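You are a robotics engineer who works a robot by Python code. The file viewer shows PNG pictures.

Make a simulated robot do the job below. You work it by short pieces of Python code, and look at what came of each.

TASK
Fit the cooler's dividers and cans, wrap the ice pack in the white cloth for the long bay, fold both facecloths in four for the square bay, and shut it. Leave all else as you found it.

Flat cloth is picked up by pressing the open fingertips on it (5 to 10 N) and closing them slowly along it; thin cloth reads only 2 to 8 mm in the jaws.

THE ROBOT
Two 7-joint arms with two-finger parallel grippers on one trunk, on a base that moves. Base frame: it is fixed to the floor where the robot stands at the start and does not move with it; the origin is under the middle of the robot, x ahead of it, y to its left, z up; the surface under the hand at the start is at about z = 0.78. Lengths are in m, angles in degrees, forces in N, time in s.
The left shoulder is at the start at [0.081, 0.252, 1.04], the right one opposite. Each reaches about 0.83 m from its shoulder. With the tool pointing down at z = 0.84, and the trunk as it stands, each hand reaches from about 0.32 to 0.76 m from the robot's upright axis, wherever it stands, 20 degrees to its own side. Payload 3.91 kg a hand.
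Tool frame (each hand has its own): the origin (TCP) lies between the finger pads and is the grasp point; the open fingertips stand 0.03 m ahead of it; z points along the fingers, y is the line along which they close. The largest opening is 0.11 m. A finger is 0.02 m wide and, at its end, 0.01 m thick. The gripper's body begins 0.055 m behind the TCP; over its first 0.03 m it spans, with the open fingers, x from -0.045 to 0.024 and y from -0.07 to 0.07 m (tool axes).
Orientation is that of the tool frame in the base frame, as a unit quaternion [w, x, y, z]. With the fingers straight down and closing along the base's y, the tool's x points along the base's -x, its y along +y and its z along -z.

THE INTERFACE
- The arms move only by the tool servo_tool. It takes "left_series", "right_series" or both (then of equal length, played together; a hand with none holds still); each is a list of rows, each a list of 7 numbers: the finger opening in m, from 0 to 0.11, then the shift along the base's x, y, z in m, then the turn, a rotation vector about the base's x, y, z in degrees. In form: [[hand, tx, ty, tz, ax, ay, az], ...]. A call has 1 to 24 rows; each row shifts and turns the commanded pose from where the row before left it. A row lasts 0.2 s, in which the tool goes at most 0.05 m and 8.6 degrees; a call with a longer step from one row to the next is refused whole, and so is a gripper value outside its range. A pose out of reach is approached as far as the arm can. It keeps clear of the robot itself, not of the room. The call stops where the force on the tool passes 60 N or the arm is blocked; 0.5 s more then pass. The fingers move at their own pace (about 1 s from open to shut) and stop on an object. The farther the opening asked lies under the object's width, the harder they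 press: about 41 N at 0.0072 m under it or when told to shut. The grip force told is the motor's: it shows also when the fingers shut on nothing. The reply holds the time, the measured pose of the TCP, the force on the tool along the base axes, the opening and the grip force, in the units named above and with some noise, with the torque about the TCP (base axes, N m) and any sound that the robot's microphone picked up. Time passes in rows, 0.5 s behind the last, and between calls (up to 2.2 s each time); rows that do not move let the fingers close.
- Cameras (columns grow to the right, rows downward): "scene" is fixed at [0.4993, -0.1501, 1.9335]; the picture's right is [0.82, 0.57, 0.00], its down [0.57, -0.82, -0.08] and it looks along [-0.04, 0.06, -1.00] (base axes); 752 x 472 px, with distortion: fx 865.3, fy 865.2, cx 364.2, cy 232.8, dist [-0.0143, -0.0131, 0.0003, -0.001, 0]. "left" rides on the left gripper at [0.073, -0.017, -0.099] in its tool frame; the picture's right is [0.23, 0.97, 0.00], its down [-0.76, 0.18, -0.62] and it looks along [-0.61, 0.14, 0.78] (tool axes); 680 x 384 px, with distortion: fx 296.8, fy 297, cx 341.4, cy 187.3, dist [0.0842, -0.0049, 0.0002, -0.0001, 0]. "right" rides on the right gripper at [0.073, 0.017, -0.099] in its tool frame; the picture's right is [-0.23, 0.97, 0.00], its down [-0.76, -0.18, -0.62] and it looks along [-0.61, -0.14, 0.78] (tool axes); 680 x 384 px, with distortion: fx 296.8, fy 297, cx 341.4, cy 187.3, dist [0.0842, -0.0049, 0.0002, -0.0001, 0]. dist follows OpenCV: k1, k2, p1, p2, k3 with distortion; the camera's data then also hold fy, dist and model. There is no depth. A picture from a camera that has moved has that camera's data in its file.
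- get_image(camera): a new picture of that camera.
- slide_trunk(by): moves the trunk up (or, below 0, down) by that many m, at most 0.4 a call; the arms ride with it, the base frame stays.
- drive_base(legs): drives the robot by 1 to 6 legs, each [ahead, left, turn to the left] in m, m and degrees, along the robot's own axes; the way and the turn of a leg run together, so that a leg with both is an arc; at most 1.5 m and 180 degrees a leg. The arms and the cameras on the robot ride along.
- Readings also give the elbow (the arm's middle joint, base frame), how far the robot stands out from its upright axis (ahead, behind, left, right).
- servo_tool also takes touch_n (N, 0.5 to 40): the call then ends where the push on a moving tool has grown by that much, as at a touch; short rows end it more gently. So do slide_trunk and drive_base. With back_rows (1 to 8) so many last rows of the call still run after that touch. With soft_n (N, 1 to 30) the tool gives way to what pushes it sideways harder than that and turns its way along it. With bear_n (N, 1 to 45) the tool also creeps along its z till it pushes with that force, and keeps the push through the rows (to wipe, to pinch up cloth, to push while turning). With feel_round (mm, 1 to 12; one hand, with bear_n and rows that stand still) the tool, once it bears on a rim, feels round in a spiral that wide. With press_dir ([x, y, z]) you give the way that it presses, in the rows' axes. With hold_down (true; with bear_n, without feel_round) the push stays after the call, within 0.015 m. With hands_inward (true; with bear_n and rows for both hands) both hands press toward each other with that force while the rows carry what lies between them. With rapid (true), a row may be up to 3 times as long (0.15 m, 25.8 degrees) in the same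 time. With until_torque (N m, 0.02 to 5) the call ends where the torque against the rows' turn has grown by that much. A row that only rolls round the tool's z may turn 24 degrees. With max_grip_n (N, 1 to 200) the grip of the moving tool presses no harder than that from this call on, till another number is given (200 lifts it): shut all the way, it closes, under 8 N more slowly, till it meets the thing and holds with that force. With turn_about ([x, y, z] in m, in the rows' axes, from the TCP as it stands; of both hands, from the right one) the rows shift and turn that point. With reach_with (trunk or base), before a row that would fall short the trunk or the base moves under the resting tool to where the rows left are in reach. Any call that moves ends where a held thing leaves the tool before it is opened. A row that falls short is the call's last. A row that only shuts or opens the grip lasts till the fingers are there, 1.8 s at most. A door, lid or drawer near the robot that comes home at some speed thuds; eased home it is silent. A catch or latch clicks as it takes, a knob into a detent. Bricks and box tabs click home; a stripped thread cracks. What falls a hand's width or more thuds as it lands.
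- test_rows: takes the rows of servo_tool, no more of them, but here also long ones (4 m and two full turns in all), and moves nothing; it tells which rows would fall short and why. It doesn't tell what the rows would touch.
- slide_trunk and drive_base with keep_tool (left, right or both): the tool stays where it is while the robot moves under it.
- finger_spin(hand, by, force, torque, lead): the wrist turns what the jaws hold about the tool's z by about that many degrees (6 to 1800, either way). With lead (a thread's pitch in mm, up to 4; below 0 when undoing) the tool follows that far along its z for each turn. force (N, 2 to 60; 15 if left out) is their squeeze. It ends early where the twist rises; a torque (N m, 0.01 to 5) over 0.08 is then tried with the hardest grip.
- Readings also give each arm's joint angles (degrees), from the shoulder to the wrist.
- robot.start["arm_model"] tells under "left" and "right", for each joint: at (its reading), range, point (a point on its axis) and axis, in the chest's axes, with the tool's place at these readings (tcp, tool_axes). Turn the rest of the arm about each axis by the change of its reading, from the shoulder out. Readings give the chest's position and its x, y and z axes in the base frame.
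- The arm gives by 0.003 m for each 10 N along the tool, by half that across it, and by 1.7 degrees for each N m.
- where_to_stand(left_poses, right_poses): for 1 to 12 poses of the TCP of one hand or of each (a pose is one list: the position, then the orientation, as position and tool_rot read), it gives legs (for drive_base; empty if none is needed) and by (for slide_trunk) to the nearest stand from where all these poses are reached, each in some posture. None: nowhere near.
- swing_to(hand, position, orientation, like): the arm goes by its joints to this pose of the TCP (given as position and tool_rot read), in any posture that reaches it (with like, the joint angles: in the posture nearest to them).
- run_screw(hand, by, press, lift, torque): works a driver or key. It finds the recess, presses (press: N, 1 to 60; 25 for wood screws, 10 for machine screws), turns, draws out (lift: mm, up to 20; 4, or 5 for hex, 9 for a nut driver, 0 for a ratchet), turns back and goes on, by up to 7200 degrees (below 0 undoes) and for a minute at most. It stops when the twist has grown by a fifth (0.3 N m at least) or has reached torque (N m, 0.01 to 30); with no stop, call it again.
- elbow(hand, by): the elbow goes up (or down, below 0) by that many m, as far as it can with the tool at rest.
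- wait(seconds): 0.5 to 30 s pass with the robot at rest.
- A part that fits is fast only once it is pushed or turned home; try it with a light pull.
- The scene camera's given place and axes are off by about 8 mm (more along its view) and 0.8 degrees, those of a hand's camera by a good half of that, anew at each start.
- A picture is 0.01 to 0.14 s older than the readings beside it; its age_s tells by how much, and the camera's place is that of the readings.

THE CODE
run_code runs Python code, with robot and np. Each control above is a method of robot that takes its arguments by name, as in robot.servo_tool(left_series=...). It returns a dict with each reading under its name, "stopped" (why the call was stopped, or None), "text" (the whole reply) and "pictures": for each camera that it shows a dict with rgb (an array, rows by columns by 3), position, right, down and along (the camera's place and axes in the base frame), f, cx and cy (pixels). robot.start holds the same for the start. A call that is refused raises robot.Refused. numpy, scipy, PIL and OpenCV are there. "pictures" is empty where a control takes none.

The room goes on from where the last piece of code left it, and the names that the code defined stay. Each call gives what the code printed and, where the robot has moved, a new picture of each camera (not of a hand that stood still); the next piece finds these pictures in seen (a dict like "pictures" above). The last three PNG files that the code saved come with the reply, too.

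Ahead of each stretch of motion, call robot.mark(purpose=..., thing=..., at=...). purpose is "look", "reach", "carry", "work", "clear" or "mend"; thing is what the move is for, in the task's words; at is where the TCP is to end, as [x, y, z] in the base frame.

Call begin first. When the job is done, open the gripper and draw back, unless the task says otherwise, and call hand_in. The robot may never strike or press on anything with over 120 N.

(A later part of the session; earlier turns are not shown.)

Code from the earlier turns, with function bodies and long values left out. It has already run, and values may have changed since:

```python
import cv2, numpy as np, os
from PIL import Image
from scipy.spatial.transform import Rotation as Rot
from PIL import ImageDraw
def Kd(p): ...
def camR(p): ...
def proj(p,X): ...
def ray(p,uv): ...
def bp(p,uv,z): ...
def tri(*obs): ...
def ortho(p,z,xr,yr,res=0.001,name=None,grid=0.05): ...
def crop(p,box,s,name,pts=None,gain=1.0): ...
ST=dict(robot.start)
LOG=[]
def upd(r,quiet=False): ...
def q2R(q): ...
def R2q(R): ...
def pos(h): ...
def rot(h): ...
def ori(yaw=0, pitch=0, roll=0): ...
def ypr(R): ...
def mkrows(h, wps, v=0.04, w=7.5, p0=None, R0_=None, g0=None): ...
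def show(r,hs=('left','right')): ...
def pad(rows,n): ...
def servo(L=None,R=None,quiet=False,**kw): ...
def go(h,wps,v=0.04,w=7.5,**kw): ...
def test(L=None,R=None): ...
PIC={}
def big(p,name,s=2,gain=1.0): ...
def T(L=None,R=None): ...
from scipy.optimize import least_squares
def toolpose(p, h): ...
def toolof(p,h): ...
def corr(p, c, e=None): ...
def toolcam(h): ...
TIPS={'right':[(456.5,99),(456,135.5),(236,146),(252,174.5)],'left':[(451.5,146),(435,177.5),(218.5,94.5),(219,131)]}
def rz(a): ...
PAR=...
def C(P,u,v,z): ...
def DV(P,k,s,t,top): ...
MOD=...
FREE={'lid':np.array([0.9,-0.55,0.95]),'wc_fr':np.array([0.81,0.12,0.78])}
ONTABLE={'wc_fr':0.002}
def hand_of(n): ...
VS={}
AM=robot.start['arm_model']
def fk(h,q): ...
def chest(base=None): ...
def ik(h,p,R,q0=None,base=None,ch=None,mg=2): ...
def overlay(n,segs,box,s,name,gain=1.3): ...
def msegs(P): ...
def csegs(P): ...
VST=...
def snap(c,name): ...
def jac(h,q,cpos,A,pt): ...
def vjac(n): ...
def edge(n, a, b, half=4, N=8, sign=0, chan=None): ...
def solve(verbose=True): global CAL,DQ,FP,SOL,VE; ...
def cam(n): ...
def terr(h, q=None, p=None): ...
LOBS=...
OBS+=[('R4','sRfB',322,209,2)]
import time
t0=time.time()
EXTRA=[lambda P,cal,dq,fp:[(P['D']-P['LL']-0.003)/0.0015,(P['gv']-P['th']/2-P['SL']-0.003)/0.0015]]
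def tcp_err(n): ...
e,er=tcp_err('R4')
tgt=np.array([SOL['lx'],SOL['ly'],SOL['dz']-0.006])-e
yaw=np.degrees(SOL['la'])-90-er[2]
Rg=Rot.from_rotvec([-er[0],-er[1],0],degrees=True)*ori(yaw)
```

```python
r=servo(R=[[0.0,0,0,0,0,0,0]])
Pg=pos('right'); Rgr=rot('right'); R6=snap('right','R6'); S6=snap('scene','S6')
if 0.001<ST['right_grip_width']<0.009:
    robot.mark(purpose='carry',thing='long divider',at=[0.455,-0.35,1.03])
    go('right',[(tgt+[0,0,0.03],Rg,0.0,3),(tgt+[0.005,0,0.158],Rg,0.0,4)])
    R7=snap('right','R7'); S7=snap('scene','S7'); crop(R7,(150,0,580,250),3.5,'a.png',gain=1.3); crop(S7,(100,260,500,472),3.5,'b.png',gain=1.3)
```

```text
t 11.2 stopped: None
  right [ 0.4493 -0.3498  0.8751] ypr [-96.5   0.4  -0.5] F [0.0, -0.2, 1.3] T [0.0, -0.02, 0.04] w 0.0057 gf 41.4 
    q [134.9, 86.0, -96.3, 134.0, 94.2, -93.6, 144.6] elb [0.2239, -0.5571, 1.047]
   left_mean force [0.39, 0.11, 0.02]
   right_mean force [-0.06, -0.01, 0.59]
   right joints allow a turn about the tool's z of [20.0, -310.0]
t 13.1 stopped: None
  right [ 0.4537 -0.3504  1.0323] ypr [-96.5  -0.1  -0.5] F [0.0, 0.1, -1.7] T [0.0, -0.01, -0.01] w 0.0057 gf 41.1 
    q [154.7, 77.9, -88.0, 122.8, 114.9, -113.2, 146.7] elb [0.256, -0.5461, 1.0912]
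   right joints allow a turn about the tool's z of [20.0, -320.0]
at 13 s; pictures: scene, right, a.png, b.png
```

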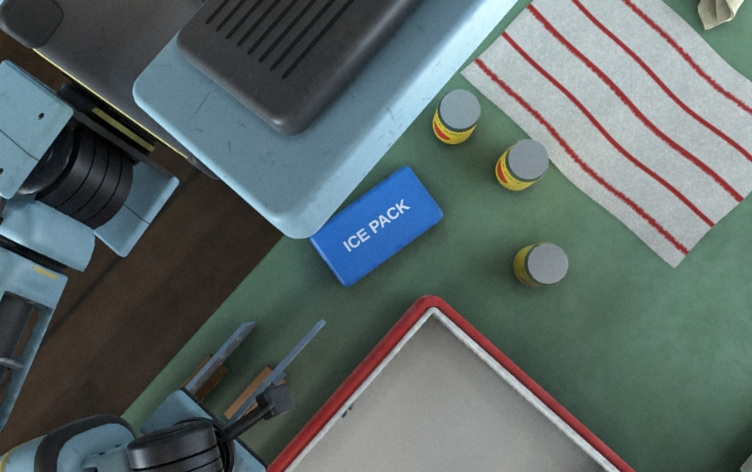

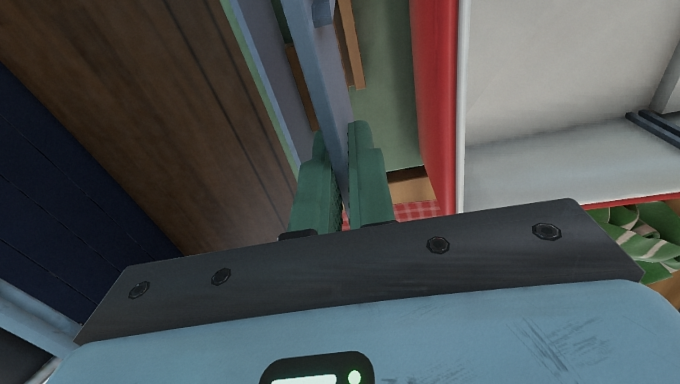

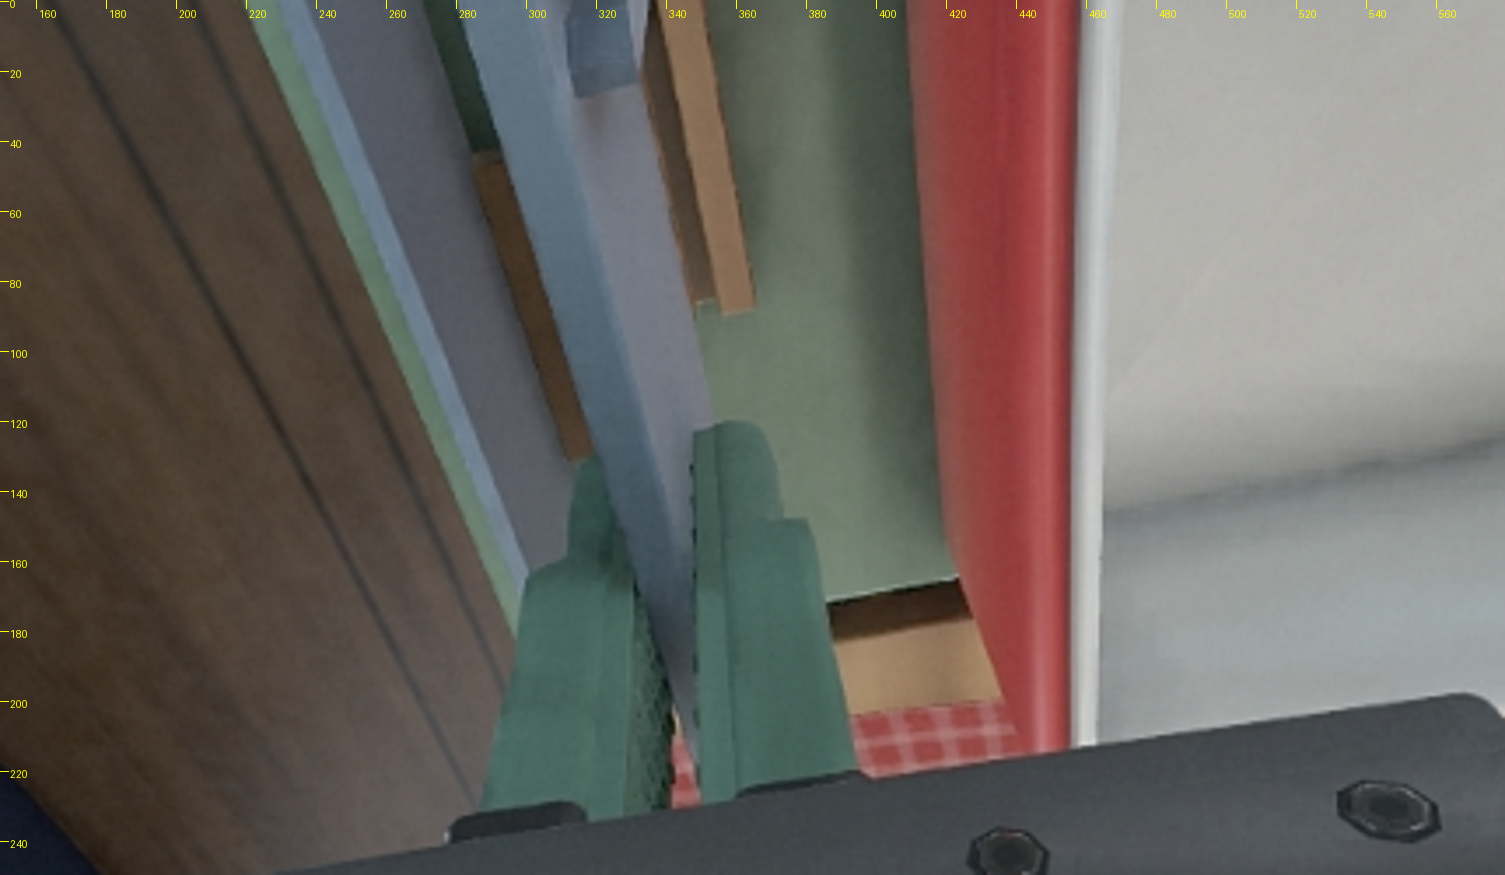

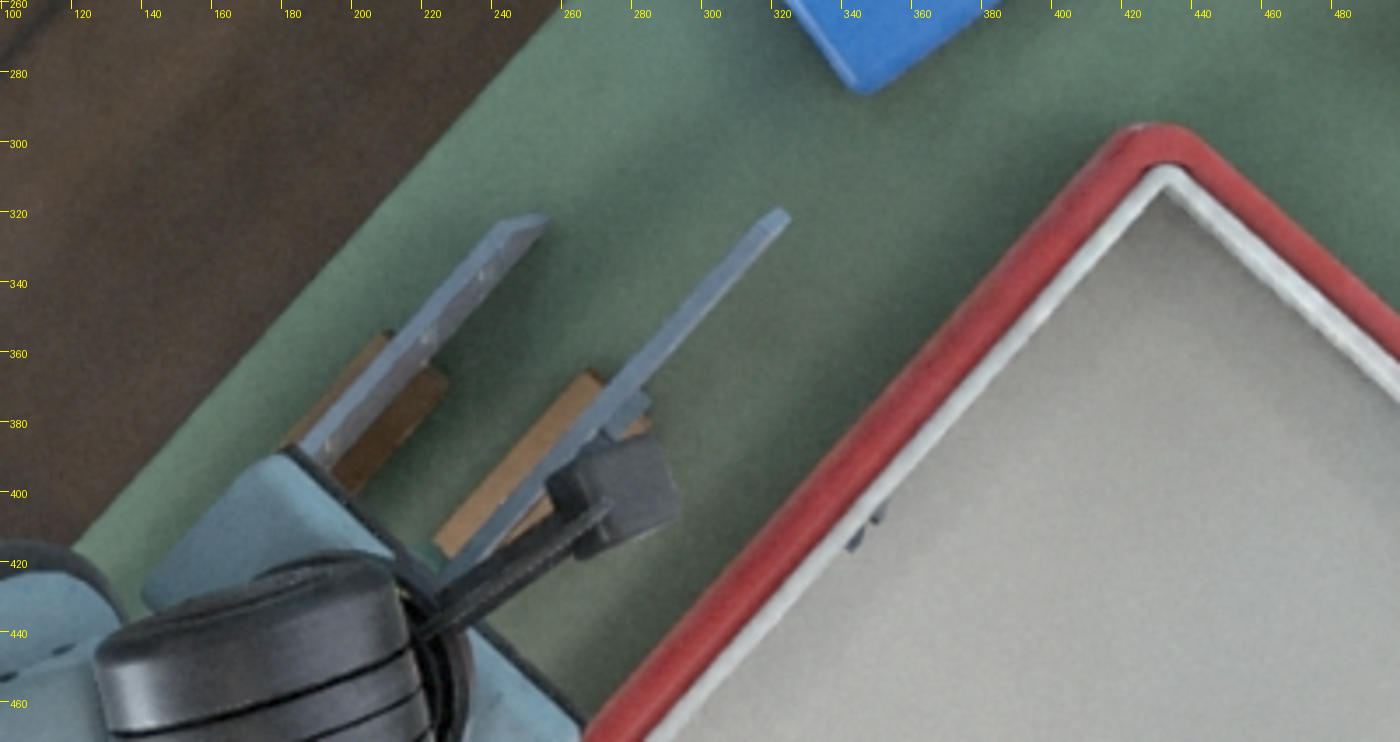

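```python
yawc=np.degrees(SOL['ca'])
p_=C(SOL,0.135,0.195,1.031)
Rr=mkrows('right',[(p_,ori(yawc+0.3),0.0)]); t=T(None,Rr); print(t)
if 'every' in t:
    robot.mark(purpose='carry',thing='long divider',at=p_.tolist())
    servo(R=Rr)
    R8=snap('right','R8'); S8=snap('scene','S8')
    overlay('R8',csegs(SOL),(100,60,680,260),2.6,'a.png'); crop(S8,(290,340,470,472),7,'b.png',gain=1.2)
```

```text
every row is in reach
t 16.0 stopped: None
  right [ 0.679  -0.3419  1.0307] ypr [-6.9  0.1  0. ] F [-0.1, 0.0, -1.8] T [0.0, -0.02, 0.0] w 0.0057 gf 40.7 
    q [143.0, 46.9, -89.6, 73.0, 98.6, -107.7, 34.3] elb [0.4071, -0.45, 1.123]
   right joints allow a turn about the tool's z of [140.0, -200.0]
at 16 s; pictures: scene, right, a.png, b.png
```

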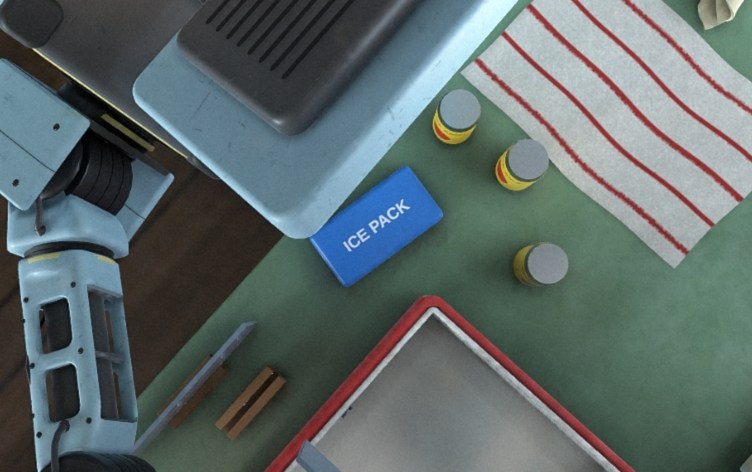

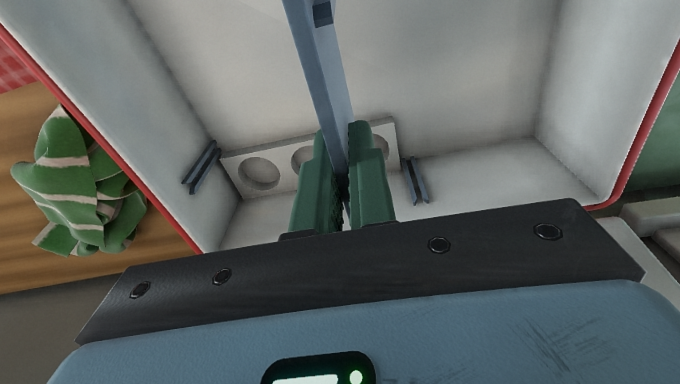

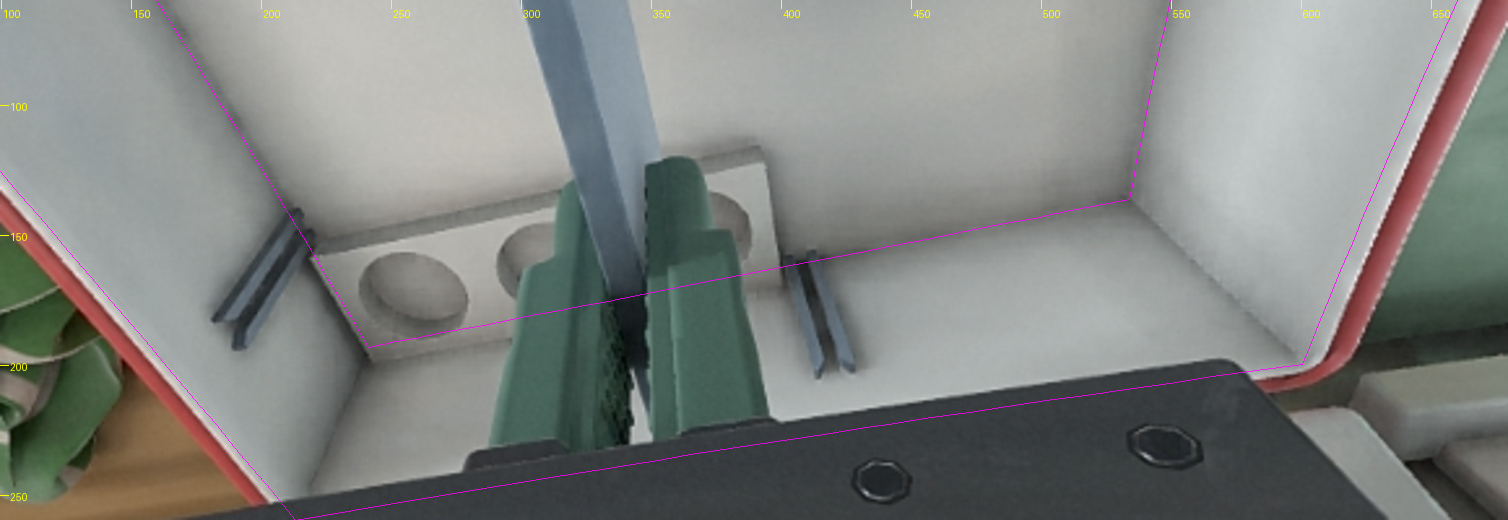

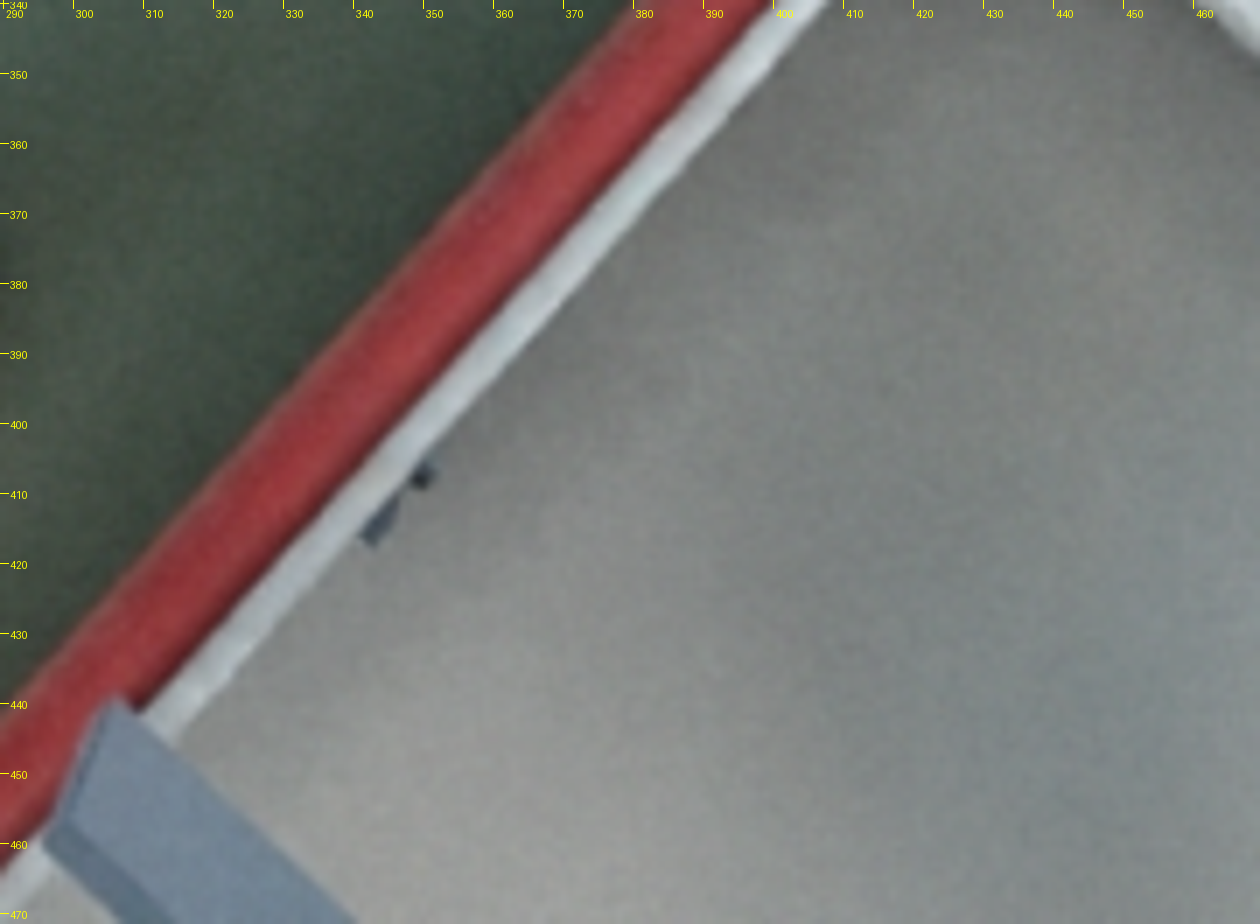

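```python
crop(R8,(165,120,305,215),10,'a.png',gain=1.2); crop(R8,(360,105,460,215),9,'b.png',gain=1.2); crop(R8,(500,100,660,230),7,'c.png',gain=1.0)
```

```text
at 16 s; pictures: a.png, b.png, c.png
```

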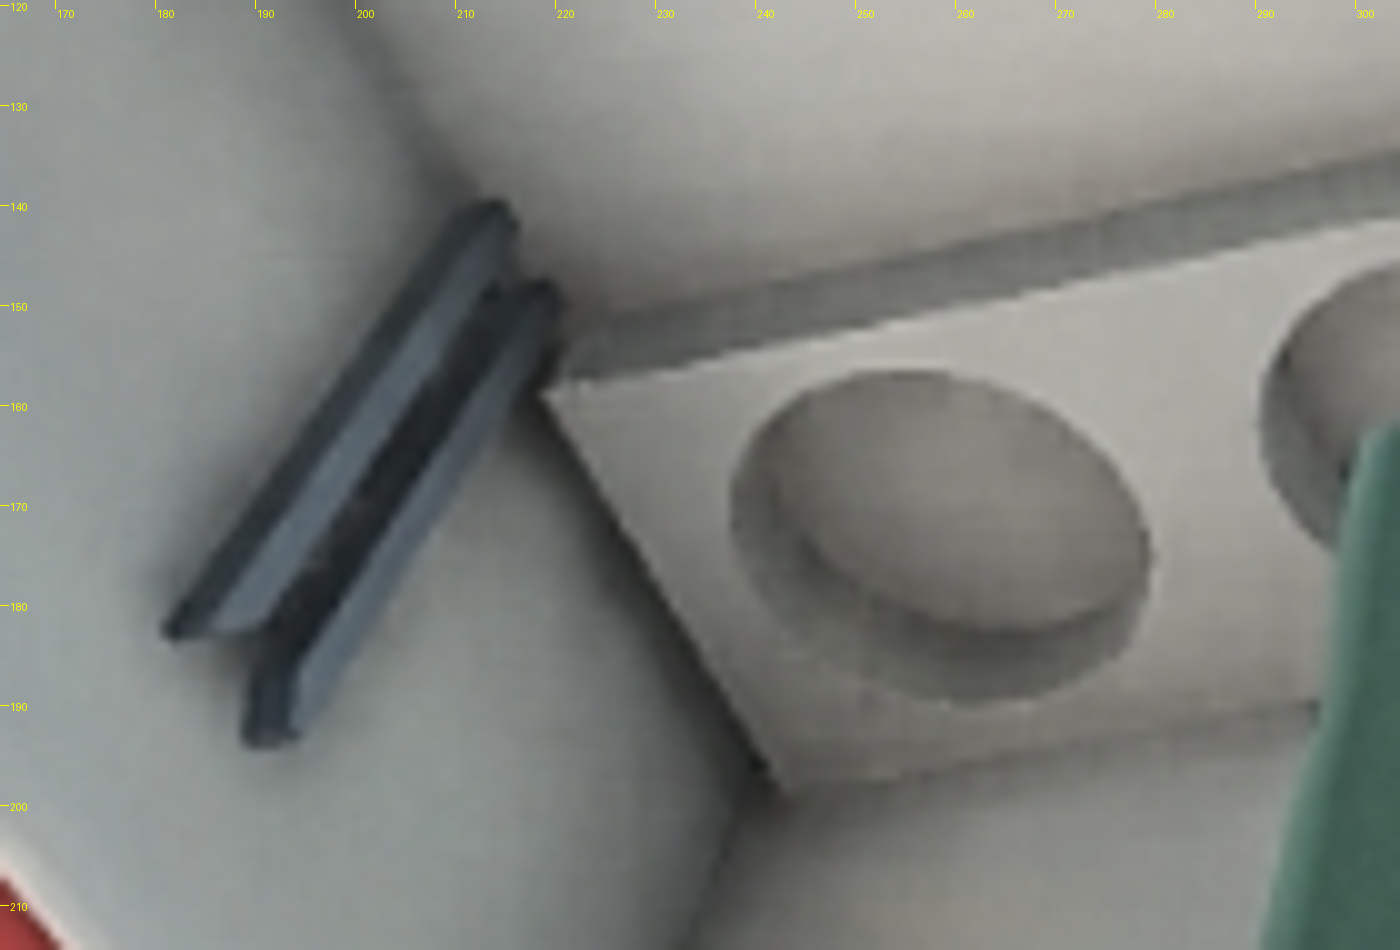

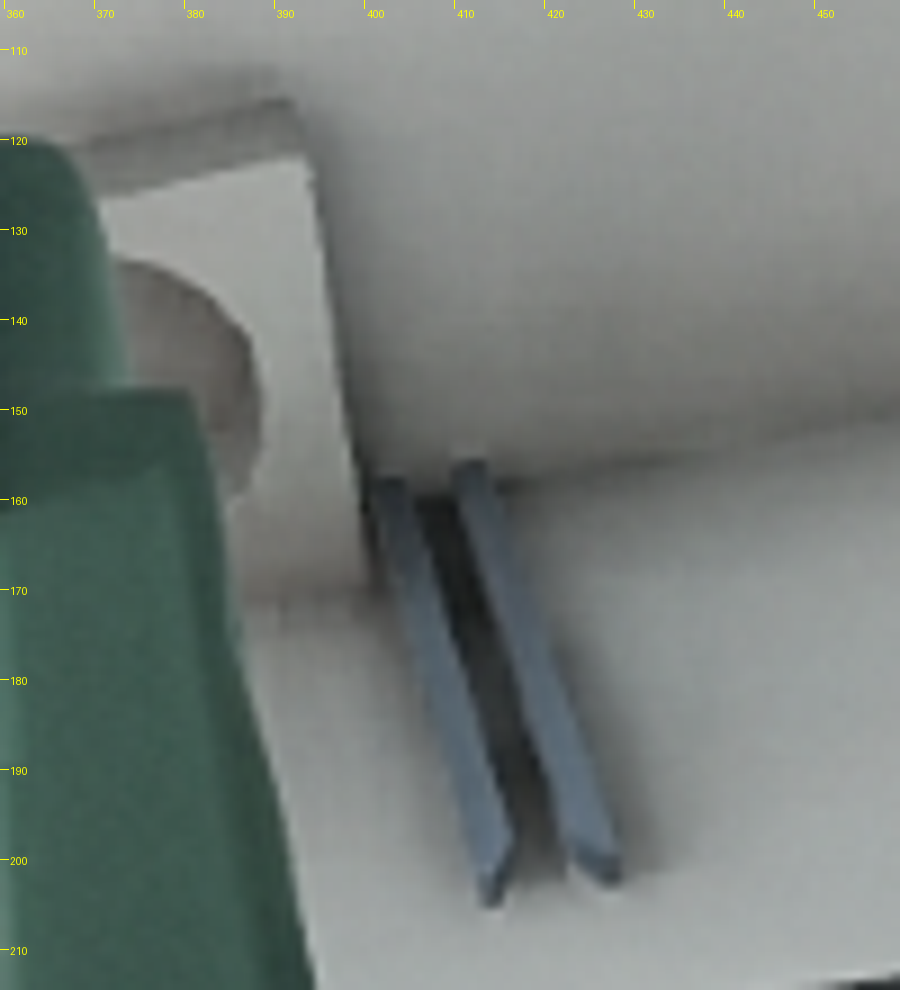

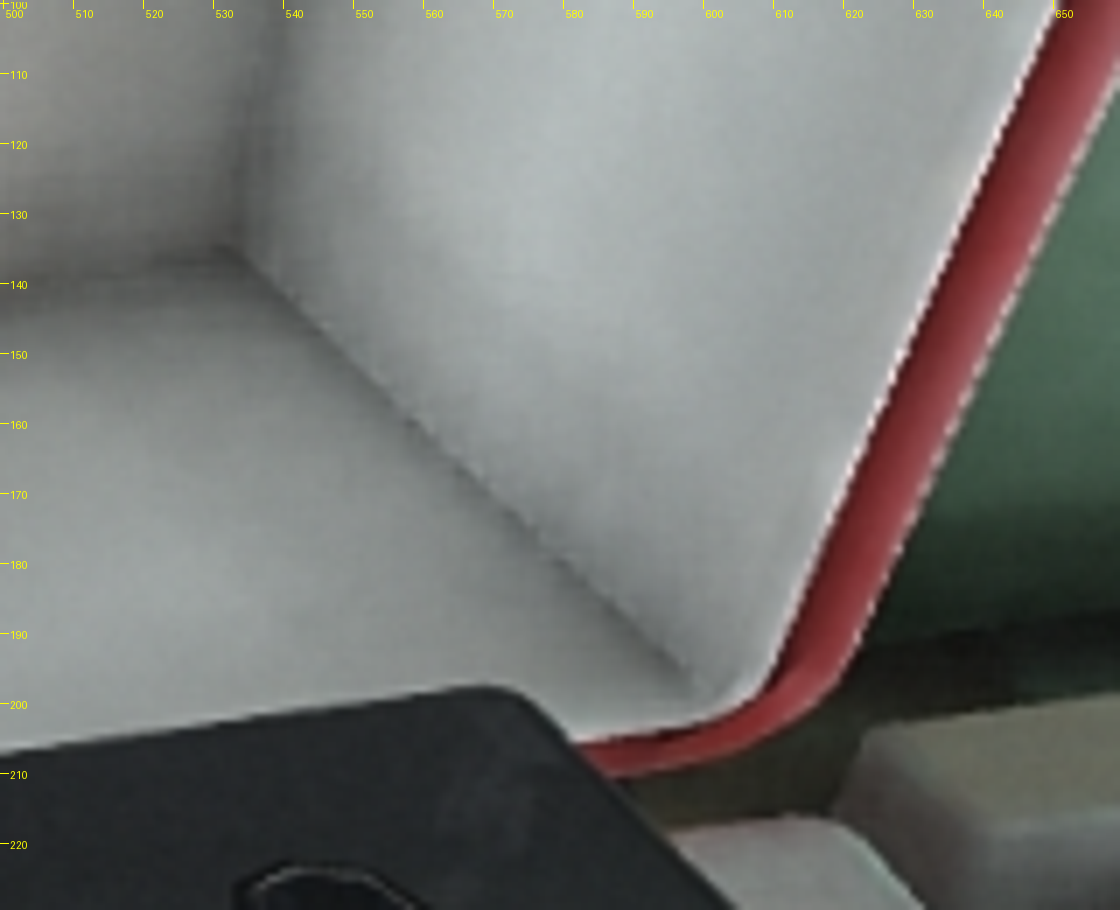

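```python
OBS+=[('R8','hNR',218.6,158.9),('R8','hFR',243.5,198.7),('R8','h0',258.6,173.1,1),('R8','rnT',183.3,182.7,1.5),('R8','rfT',191.5,193.3,1.5),('R8','rnB',213.5,140.7,1.5),('R8','rfB',218,148.5,1.5),
('R8','hNL',393.6,121.9),('R8','hNLb',391.8,115.6),('R8','hFL',400.6,170.3,1.2),('R8','brT',414,203.7,1),('R8','blT',426.7,201.5,1),('R8','brB',402.8,158.6,1),('R8','blB',411.8,156.5,1),('R8','FLf',532.6,135.2,1.5),('R8','FL',599.5,198.5,1.5)]
LOBS=[l if not(l[0]=='S1' and l[1:3]==('NL','NR')) else (l[0],l[1],l[2],l[3][:4],l[4]) for l in LOBS]
LOBS+=[('R5','lLnT','lRnT',edge('R5',(282,12),(345,210),3,5,1),1.5),('R5','sLnT','sRnT',edge('R5',(45,24),(215,240),4,4,1),1.5)]
# held-part support: the tool pose of a view, corrected
import inspect
TOOL={}
def truetool(n,e):
    t,R=toolof(PIC[n],hand_of(n)); Re=Rot.from_rotvec(e[3:]); c=PIC[n]['position']
    return c+e[:3]+Re.apply(t-c),Re*R
def held(P,view,k,sx,sy,top):
    t,R=P['_T'][view]; L=P['LL'] if k=='l' else P['SL']
    loc=np.array([P[k+'hx'],0,P[k+'hz']])+Rot.from_euler('y',P[k+'hp']).apply([sx*L/2,sy*P['th']/2,0 if top else P['dz']-P['zt']])
    return t+R.apply(loc)
HV=['R6','R7','R8']
def solve(verbose=True):
    global SOL,CAL,VE,FP,DQ
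    pk=list(PAR); allv=sorted({o[0] for o in OBS}|{o[0] for o in LOBS}|set(HV)); views=[v for v in allv if v[0]!='S']; fk=list(FREE)
    JJ={v:vjac(v) for v in views}
    def unpack(x):
        P=dict(zip(pk,x[:len(pk)])); i=len(pk)
        cal={h:x[i+6*j:i+6*j+6] for j,h in enumerate(('scene','right','left'))}; i+=18
        dq={'right':x[i:i+7],'left':x[i+7:i+14]}; i+=14
        ve={v:x[i+6*j:i+6*j+6] for j,v in enumerate(views)}; i+=6*len(views)
        fp={k:x[i+3*j:i+3*j+3] for j,k in enumerate(fk)}
        P['_T']={v:truetool(v,ve[v]+JJ[v]@dq[hand_of(v)]) for v in HV}; P['_ve']=ve
        return P,cal,dq,ve,fp
    names={o[1] for o in OBS}|{o[1] for o in LOBS}|{o[2] for o in LOBS}
    def res(x,det=False):
        P,cal,dq,ve,fp=unpack(x); r=[]
        cams={n:corr(PIC[n],cal[hand_of(n)],None if n[0]=='S' else ve[n]+JJ[n]@dq[hand_of(n)]) for n in allv}
        X={k:(MOD[k](P) if k in MOD else fp[k]) for k in names}
        for n in allv:
            oo=[o for o in OBS if o[0]==n]
            if not oo: continue
            e=proj(cams[n],[X[o[1]] for o in oo])-np.array([o[2:4] for o in oo])
            r+=list((e/np.array([[o[4] if len(o)>4 else 0.7] for o in oo])).ravel())
            if det: print(n,[(o[1],np.round(a,1).tolist()) for o,a in zip(oo,e) if np.abs(a).max()>1.0],'rms',np.sqrt((e**2).mean()).round(2))
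        for n,a,b,uv,sg in LOBS:
            c=cams[n]; nn=np.cross(X[a]-c['position'],X[b]-c['position']); nn/=np.linalg.norm(nn)
            e=ray(c,uv)@nn*c['f']; r+=list(e/sg)
            if det and np.abs(e).max()>0.7: print('  line',n,a,b,np.round(e,1).tolist())
        for h in('right','left'):
            e=proj(corr(toolcam(h),cal[h]),[(sx*0.01,sy*0.055,0.03) for sy in(1,-1) for sx in (1,-1)])-np.array(TIPS[h])
            r+=list(e.ravel()/1.5); r+=list(cal[h][:3]/0.003)+list(cal[h][3:]/np.radians(0.35))+list(dq[h]/np.radians(0.25))
        r+=list(cal['scene'][:3]/np.array([.007,.007,.015]))+list(cal['scene'][3:]/np.radians(0.6))
        for v in views: r+=list(ve[v][:3]/VS.get(v,0.0012))+list(ve[v][3:]/np.radians(0.15))
        r+=[(P[k]-PAR[k][0])/PAR[k][1] for k in pk]
        r+=[(fp[k][2]-P['zt']-dz)/0.001 for k,dz in ONTABLE.items()]
        for f in EXTRA: r+=list(np.atleast_1d(f(P,cal,dq,fp)))
        return np.array(r)
    x0=np.r_[[SOL.get(k,PAR[k][0]) for k in pk],np.concatenate([CAL[h] for h in('scene','right','left')]),DQ['right'],DQ['left'],np.zeros(6*len(views)),np.concatenate([FP.get(k,FREE[k]) for k in fk])]
    s=least_squares(res,x0,x_scale=0.01,loss='soft_l1',f_scale=2,max_nfev=15)
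    SOL,CAL,DQ,ve,FP=unpack(s.x); VE={v:ve[v]+JJ[v]@DQ[hand_of(v)] for v in views}
    if verbose:
        res(s.x,True)
        cov=np.linalg.pinv(s.jac.T@s.jac); sd=np.sqrt(np.diag(cov))
        print(', '.join(f'{k}={SOL[k]:.4f}({sd[i]*1000:.1f})' for i,k in enumerate(pk)))
        for h in CAL: print(h,np.round(CAL[h][:3]*1000,1),np.round(np.degrees(CAL[h][3:]),2))
        print({h:np.round(np.degrees(v),2).tolist() for h,v in DQ.items()})
        for v in VE: print(v,np.round(VE[v][:3]*1000,1),np.round(np.degrees(VE[v][3:]),2),'own',np.round(ve[v][:3]*1000,1),np.round(np.degrees(ve[v][3:]),2))
PAR.update(lhx=(0,0.01),lhz=(-0.006,0.01),lhp=(0,0.02))
def addheld(view,k):
    for sx,a in((1,'N'),(-1,'F')):
        for sy,b in((1,'p'),(-1,'m')):
            for top,c in((1,'T'),(0,'B')): MOD[f'{view}{k}{a}{b}{c}']=(lambda P,sx=sx,sy=sy,top=top:held(P,view,k,sx,sy,top))
for v in('R6','R7','R8'): addheld(v,'l')
def grasptie(view,k,a):
    def f(P,cal,dq,fp):
        out=[]; d=rz(P[a])@np.array([0,1,0])
        for e,s in(('N','L'),('F','R')):
            D=MOD[f'{view}{k}{e}pT'](P)-MOD[f'{k}{s}fT'](P); out+=[D@d/0.0007,D[2]/0.0007]
        return out
    return f
EXTRA.append(grasptie('R6','l','la'))
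EXTRA.append(lambda P,cal,dq,fp:np.r_[(P['_ve']['R6']-P['_ve']['R5'])[:3]/0.0006,(P['_ve']['R6']-P['_ve']['R5'])[3:]/0.001])
OBS+=[('S8','R8lNpT',299.1,456.9,0.6),('S8','R8lNmT',295.9,460.2,0.6),('S8','R8lNpB',306.4,438.8,0.8),('S7','R7lNmT',318.9,320.6,1.2)]
LOBS+=[('S8','R8lNpB','R8lFpB',edge('S8',(318,449),(337,467),2.5,3,0),0.7)]
solve()
```

```text
R0 [] rms 0.25
R1 [('FLf', [-1.3, -2.0]), ('wc_fr', [-0.1, 1.7])] rms 0.52
R2 [('sRfB', [-0.2, 2.2])] rms 0.51
R3 [] rms 0.43
R4 [] rms 0.46
R8 [('rfT', [-0.7, -1.1]), ('hFL', [-0.3, -1.2])] rms 0.45
S1 [] rms 0.38
S7 [('R7lNmT', [-1.4, 0.8])] rms 1.14
S8 [] rms 0.35
  line S1 NL FL [-0.8, 0.5, 0.6, 0.2, 0.0]
  line R5 lLnT lRnT [0.5, 0.5, 0.3, -0.0, -1.1]
cx=0.5205(1.6), cy=-0.5204(2.2), ca=-0.1172(5.5), zr=0.9168(2.1), zf=0.7962(2.9), W=0.3976(2.1), D=0.3000(1.6), hz=0.0167(1.1), hu=0.2300(1.4), hv0=0.0069(0.8), hv1=0.2323(1.3), gu=0.2173(1.4), gv=0.2443(1.4), gz=0.0891(1.1), gs=0.0069(0.4), gb=0.0060(0.6), gd=0.0032(0.5), lx=0.4500(1.3), ly=-0.3520(1.7), la=-0.1163(5.8), LL=0.2972(1.6), dz=0.8833(1.5), th=0.0054(0.2), sx=0.3810(1.3), sy=-0.3840(1.6), sa=-0.1158(5.8), SL=0.2393(1.3), zt=0.7833(2.0), lt=0.0003(6.4), stl=0.0044(7.1), p1=0.0471(1.1), pp=0.0738(0.9), pu=0.2622(1.7), lhx=-0.0010(1.0), lhz=-0.0072(1.4), lhp=0.0100(4.2)
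scene [-4.9  0.  19.2] [-0.38 -0.27 -0.45]
right [-0.7  2.1 -5.8] [-0.05 -0.34 -0.14]
left [1.9 1.4 3. ] [-0.06  0.09 -0.22]
{'right': [0.13, 0.05, 0.11, -0.24, -0.03, -0.15, 0.08], 'left': [0.0, -0.0, 0.0, -0.0, -0.0, -0.0, 0.0]}
R0 [ 0.6 -1.3  1.4] [-0.04 -0.18 -0.27] own [-0.2 -0.6 -0.1] [-0.05  0.    0.07]
R1 [-1.6 -1.2  1.6] [ 0.21 -0.07 -0.35] own [-1.2 -0.2 -0. ] [ 0.02  0.05 -0.06]
R2 [ 0.4 -1.   1.8] [ 0.14 -0.16 -0.35] own [ 0.1  0.4 -0.1] [ 0.02  0.01 -0.  ]
R3 [-0.3 -1.4  2.2] [ 0.1  -0.15 -0.37] own [-0.6 -0.   0.3] [-0.02  0.01 -0.02]
R4 [ 1.7 -1.5  1.7] [-0.03 -0.2  -0.32] own [ 0.7 -0.1  0.3] [-0.   -0.04  0.04]
R5 [ 1.8 -1.7  1.1] [-0.1  -0.17 -0.38] own [ 0.4 -0.2 -0.1] [-0.   -0.01 -0.01]
R6 [ 1.7 -1.7  1.1] [-0.09 -0.17 -0.38] own [ 0.3 -0.2 -0. ] [-0.   -0.01 -0.01]
R7 [1.1 0.2 1.5] [ 0.07 -0.17 -0.34] own [ 0.6  1.6 -0.1] [ 0.03 -0.01 -0.02]
R8 [-0.1 -1.5  1.7] [ 0.1  -0.05 -0.36] own [-0.1 -0.3 -0.1] [ 0.02  0.04 -0.02]
at 16 s; pictures: none, as the robot has not moved
```

```python
def told_for(view,ptrue,Rtrue):
    e,er=tcp_err(view); return np.array(ptrue)-e, Rot.from_rotvec(er,degrees=True).inv()*Rtrue
def divpose(view,k,centre,yaw,zb):
    Rt=ori(yaw)*Rot.from_euler('y',-SOL[k+'hp'])
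    loc=np.array([SOL[k+'hx'],0,SOL[k+'hz']])+Rot.from_euler('y',SOL[k+'hp']).apply([0,0,SOL['dz']-SOL['zt']])
    return told_for(view,np.array([centre[0],centre[1],zb])-Rt.apply(loc),Rt)
yawc=np.degrees(SOL['ca'])
cen=C(SOL,SOL['D']/2,SOL['gv'],0)
p_,R_=divpose('R8','l',cen,yawc,SOL['zr']+0.007); print(p_,ypr(R_))
robot.mark(purpose='carry',thing='long divider',at=p_.tolist())
go('right',[(p_+[0,0,0.006],R_,0.0,3),(p_,R_,0.0,1)])
R9=snap('right','R9'); S9=snap('scene','S9')
HV.append('R9'); addheld('R9','l')
SOL['_T']['R9']=truetool('R9',VE['R8'])
sg=[(MOD['R9lN'+a](SOL),MOD['R9l'+b](SOL)) for a,b in(('pB','FpB'),('mB','FmB'),('pT','FpT'),('mT','FmT'),('pT','NpB'),('pT','NmT'))]
crop(S9,(320,385,410,472),12,'a.png',gain=1.2); overlay('S9',sg+csegs(SOL),(320,385,410,472),12,'b.png',gain=1.2); crop(R9,(250,100,450,240),6,'c.png',gain=1.3)
```

```text
[ 0.69728416 -0.29346452  1.01496318] [-6.4  0.5 -0.1]
t 17.2 stopped: None
  right [ 0.6971 -0.2934  1.0148] ypr [-6.3  0.7  0. ] F [0.0, -0.1, -1.5] T [0.02, 0.0, 0.0] w 0.0057 gf 40.6 
    q [140.2, 41.4, -88.5, 72.2, 97.8, -105.1, 38.3] elb [0.429, -0.4251, 1.1179]
   right joints allow a turn about the tool's z of [130.0, -210.0]
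at 17 s; pictures: scene, right, a.png, b.png, c.png
```

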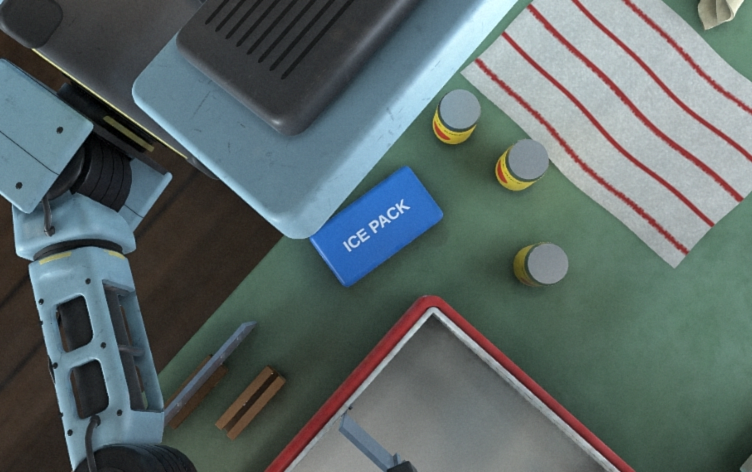

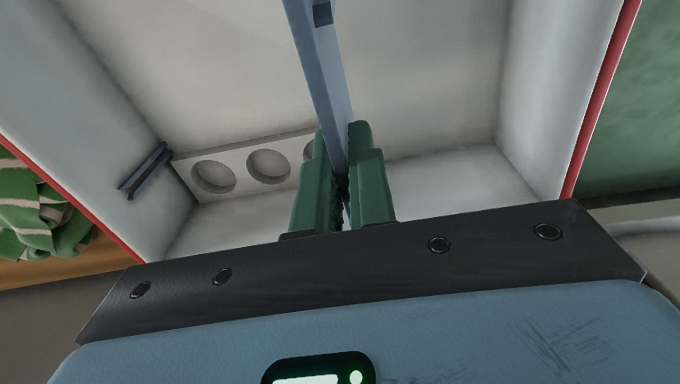

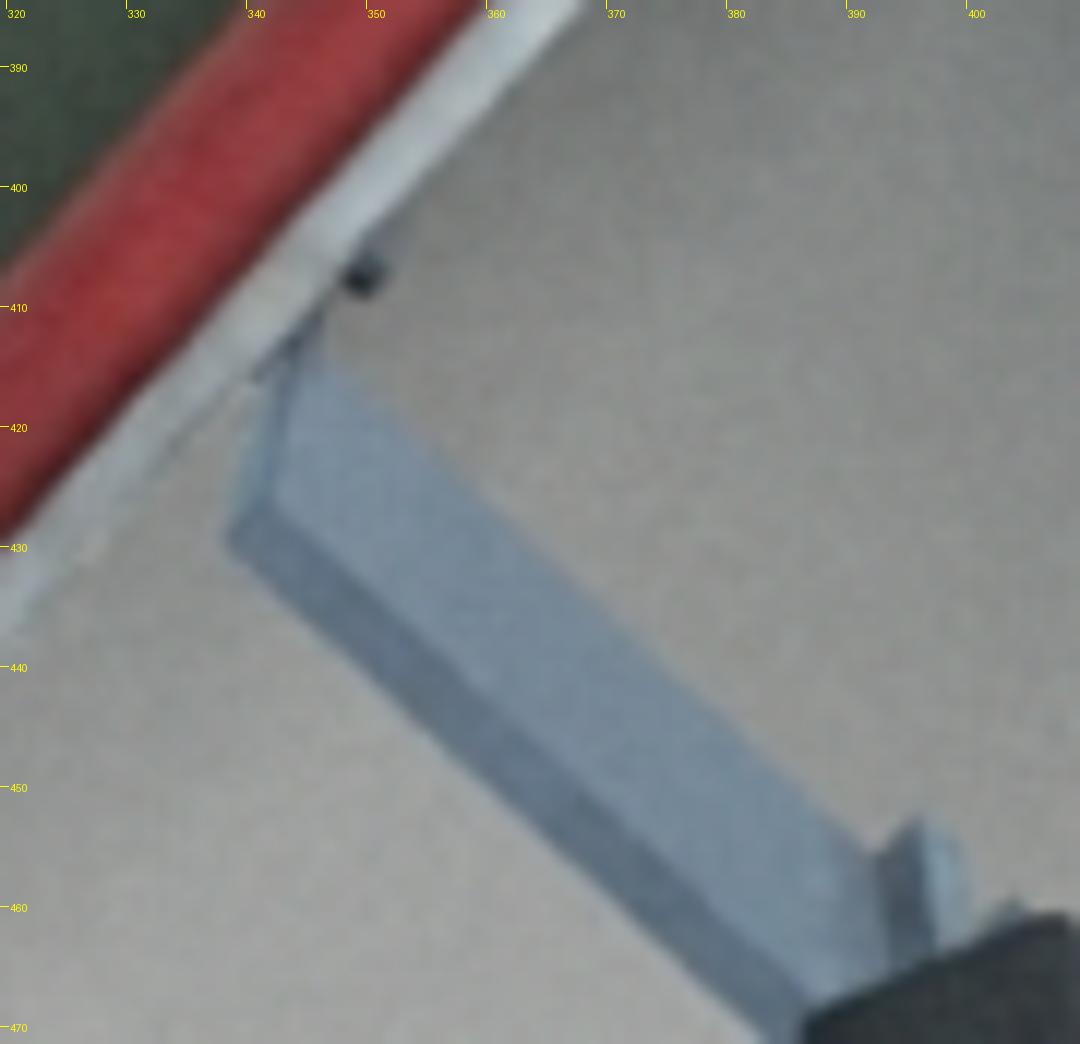

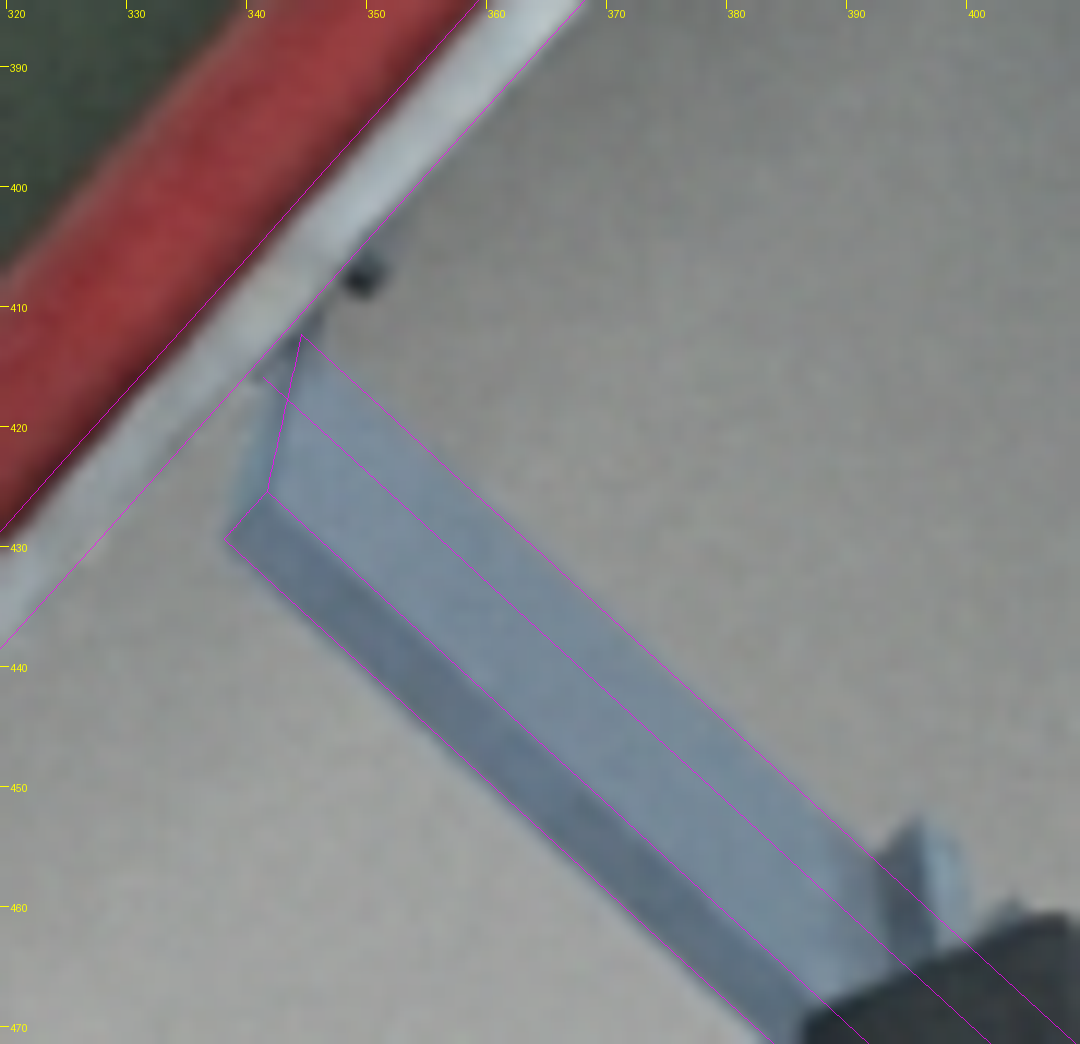

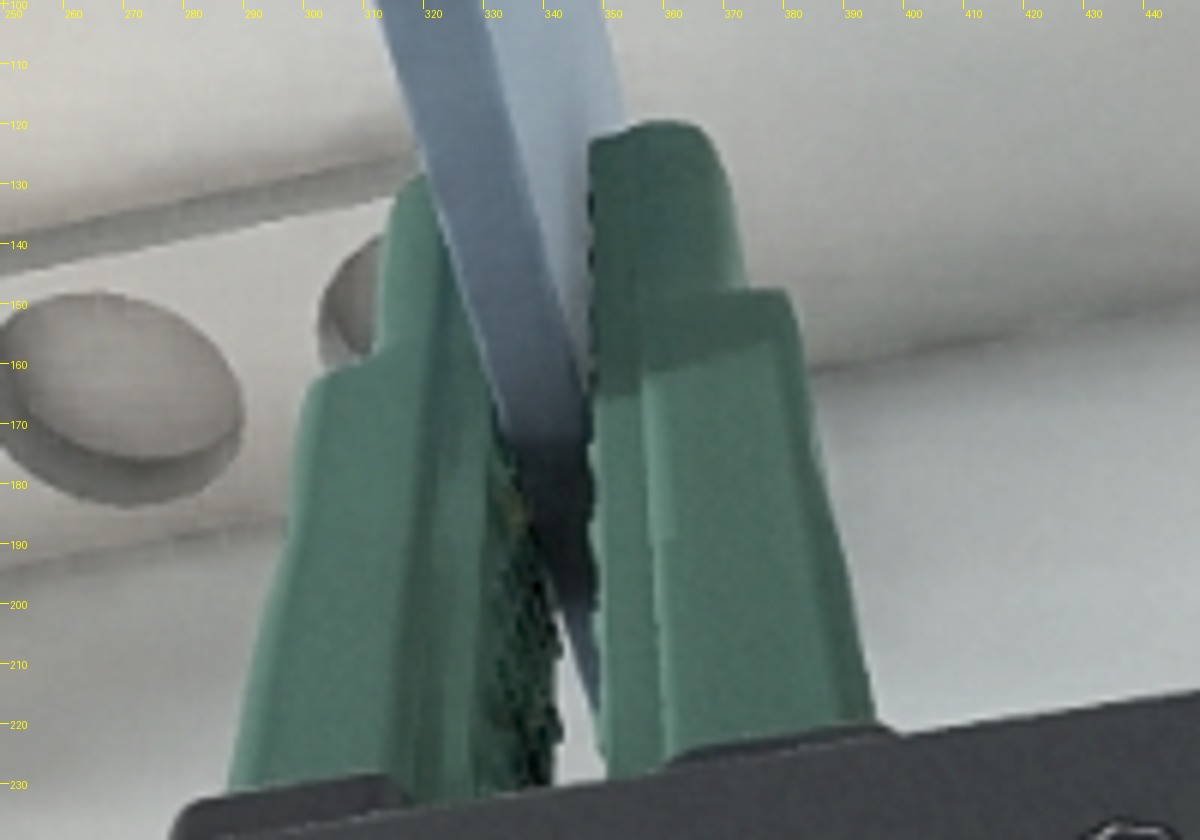

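```python
robot.mark(purpose='work',thing='long divider',at=(p_-[0,0,0.128]).tolist())
z0=pos('right')[2]
r=servo(R=[[0,0,0,-0.0135,0,0,0]]*10,touch_n=5); print('sank',z0-pos('right')[2])
R10=snap('right','R10'); S10=snap('scene','S10'); crop(S10,(320,385,410,472),10,'a.png',gain=1.2)
```

```text
t 18.5 stopped: stopped in row 2 (right hand): the force on the tool changed by as much as was asked; the commanded pose now lies on the row's line, as far along as the tool got
  right [ 0.6959 -0.2933  1.0066] ypr [-6.3  0.3 -0.1] F [-0.1, 0.0, -1.0] T [0.0, 0.12, 0.01] w 0.0057 gf 40.8 
    q [139.3, 41.8, -88.3, 73.0, 97.5, -104.9, 38.6] elb [0.429, -0.4261, 1.1129]
   right joints allow a turn about the tool's z of [130.0, -210.0]
   stopped in row 2 (right hand) the force on the tool changed by as much as was asked; the commanded pose now lies on the row's line, as far along as the tool got
sank 0.008199999999999985
at 18 s; pictures: scene, right, a.png
```

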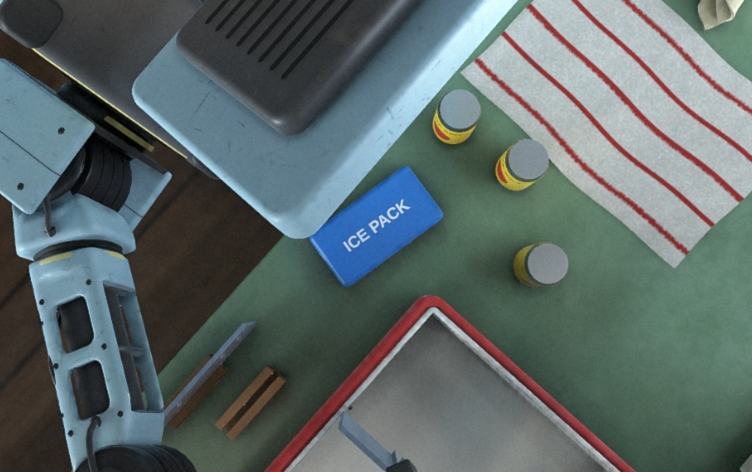

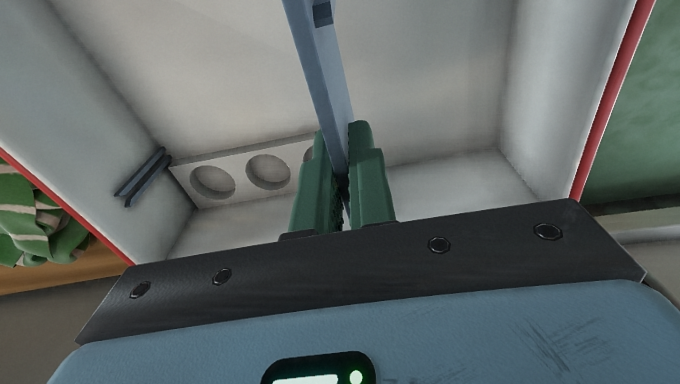

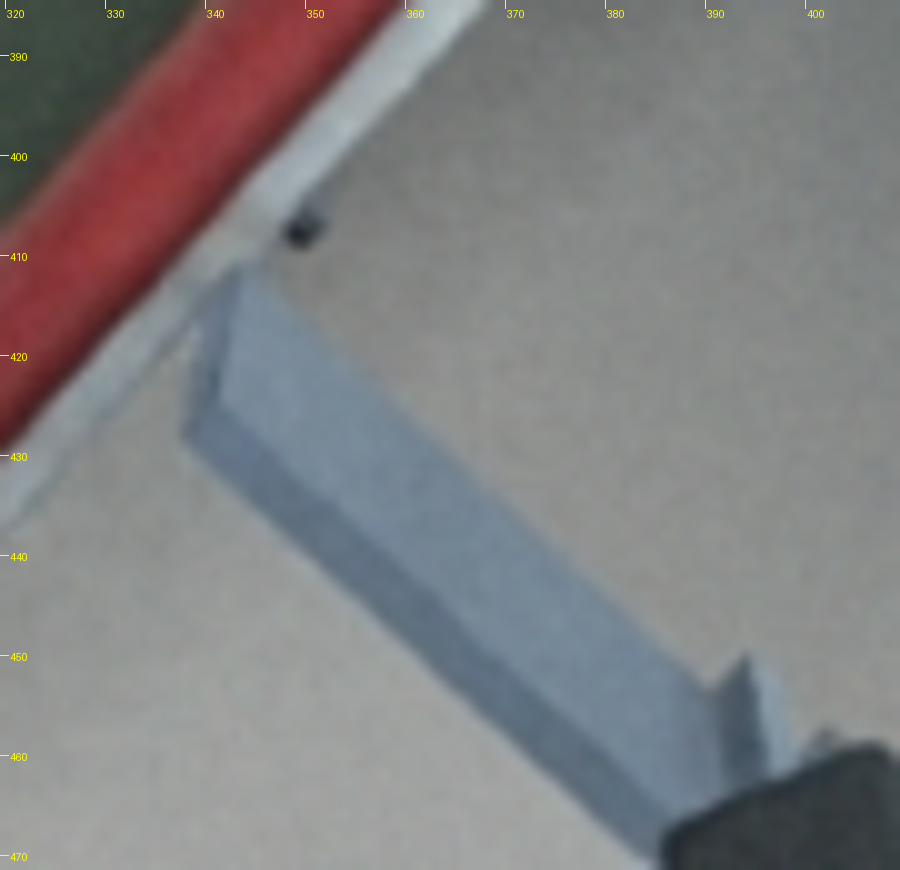

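```python
uh=rz(SOL['ca'])@np.array([1,0,0]); vh=rz(SOL['ca'])@np.array([0,1,0])
d=0.0026*uh
r=servo(R=[[0,d[0],d[1],0.001,0,0,0],[0,0,0,0,0,0,0]]+[[0,0,0,-0.013,0,0,0]]*10,touch_n=5); print('sank',z0-pos('right')[2])
R10=snap('right','R10'); S10=snap('scene','S10'); crop(S10,(320,385,410,472),10,'a.png',gain=1.2)
```

```text
t 21.2 stopped: stopped in row 6 (right hand): the force on the tool changed by as much as was asked; the commanded pose now lies on the row's line, as far along as the tool got
  right [ 0.6982 -0.2938  0.9707] ypr [-6.   0.2  0.1] F [-2.3, 0.9, -2.0] T [0.07, 0.14, 0.07] w 0.0057 gf 41.3 
    q [135.4, 43.0, -88.0, 75.2, 95.8, -101.7, 39.0] elb [0.43, -0.432, 1.0949]
   right joints allow a turn about the tool's z of [130.0, -210.0]
   stopped in row 6 (right hand) the force on the tool changed by as much as was asked; the commanded pose now lies on the row's line, as far along as the tool got
sank 0.04409999999999992
at 21 s; pictures: scene, right, a.png
```

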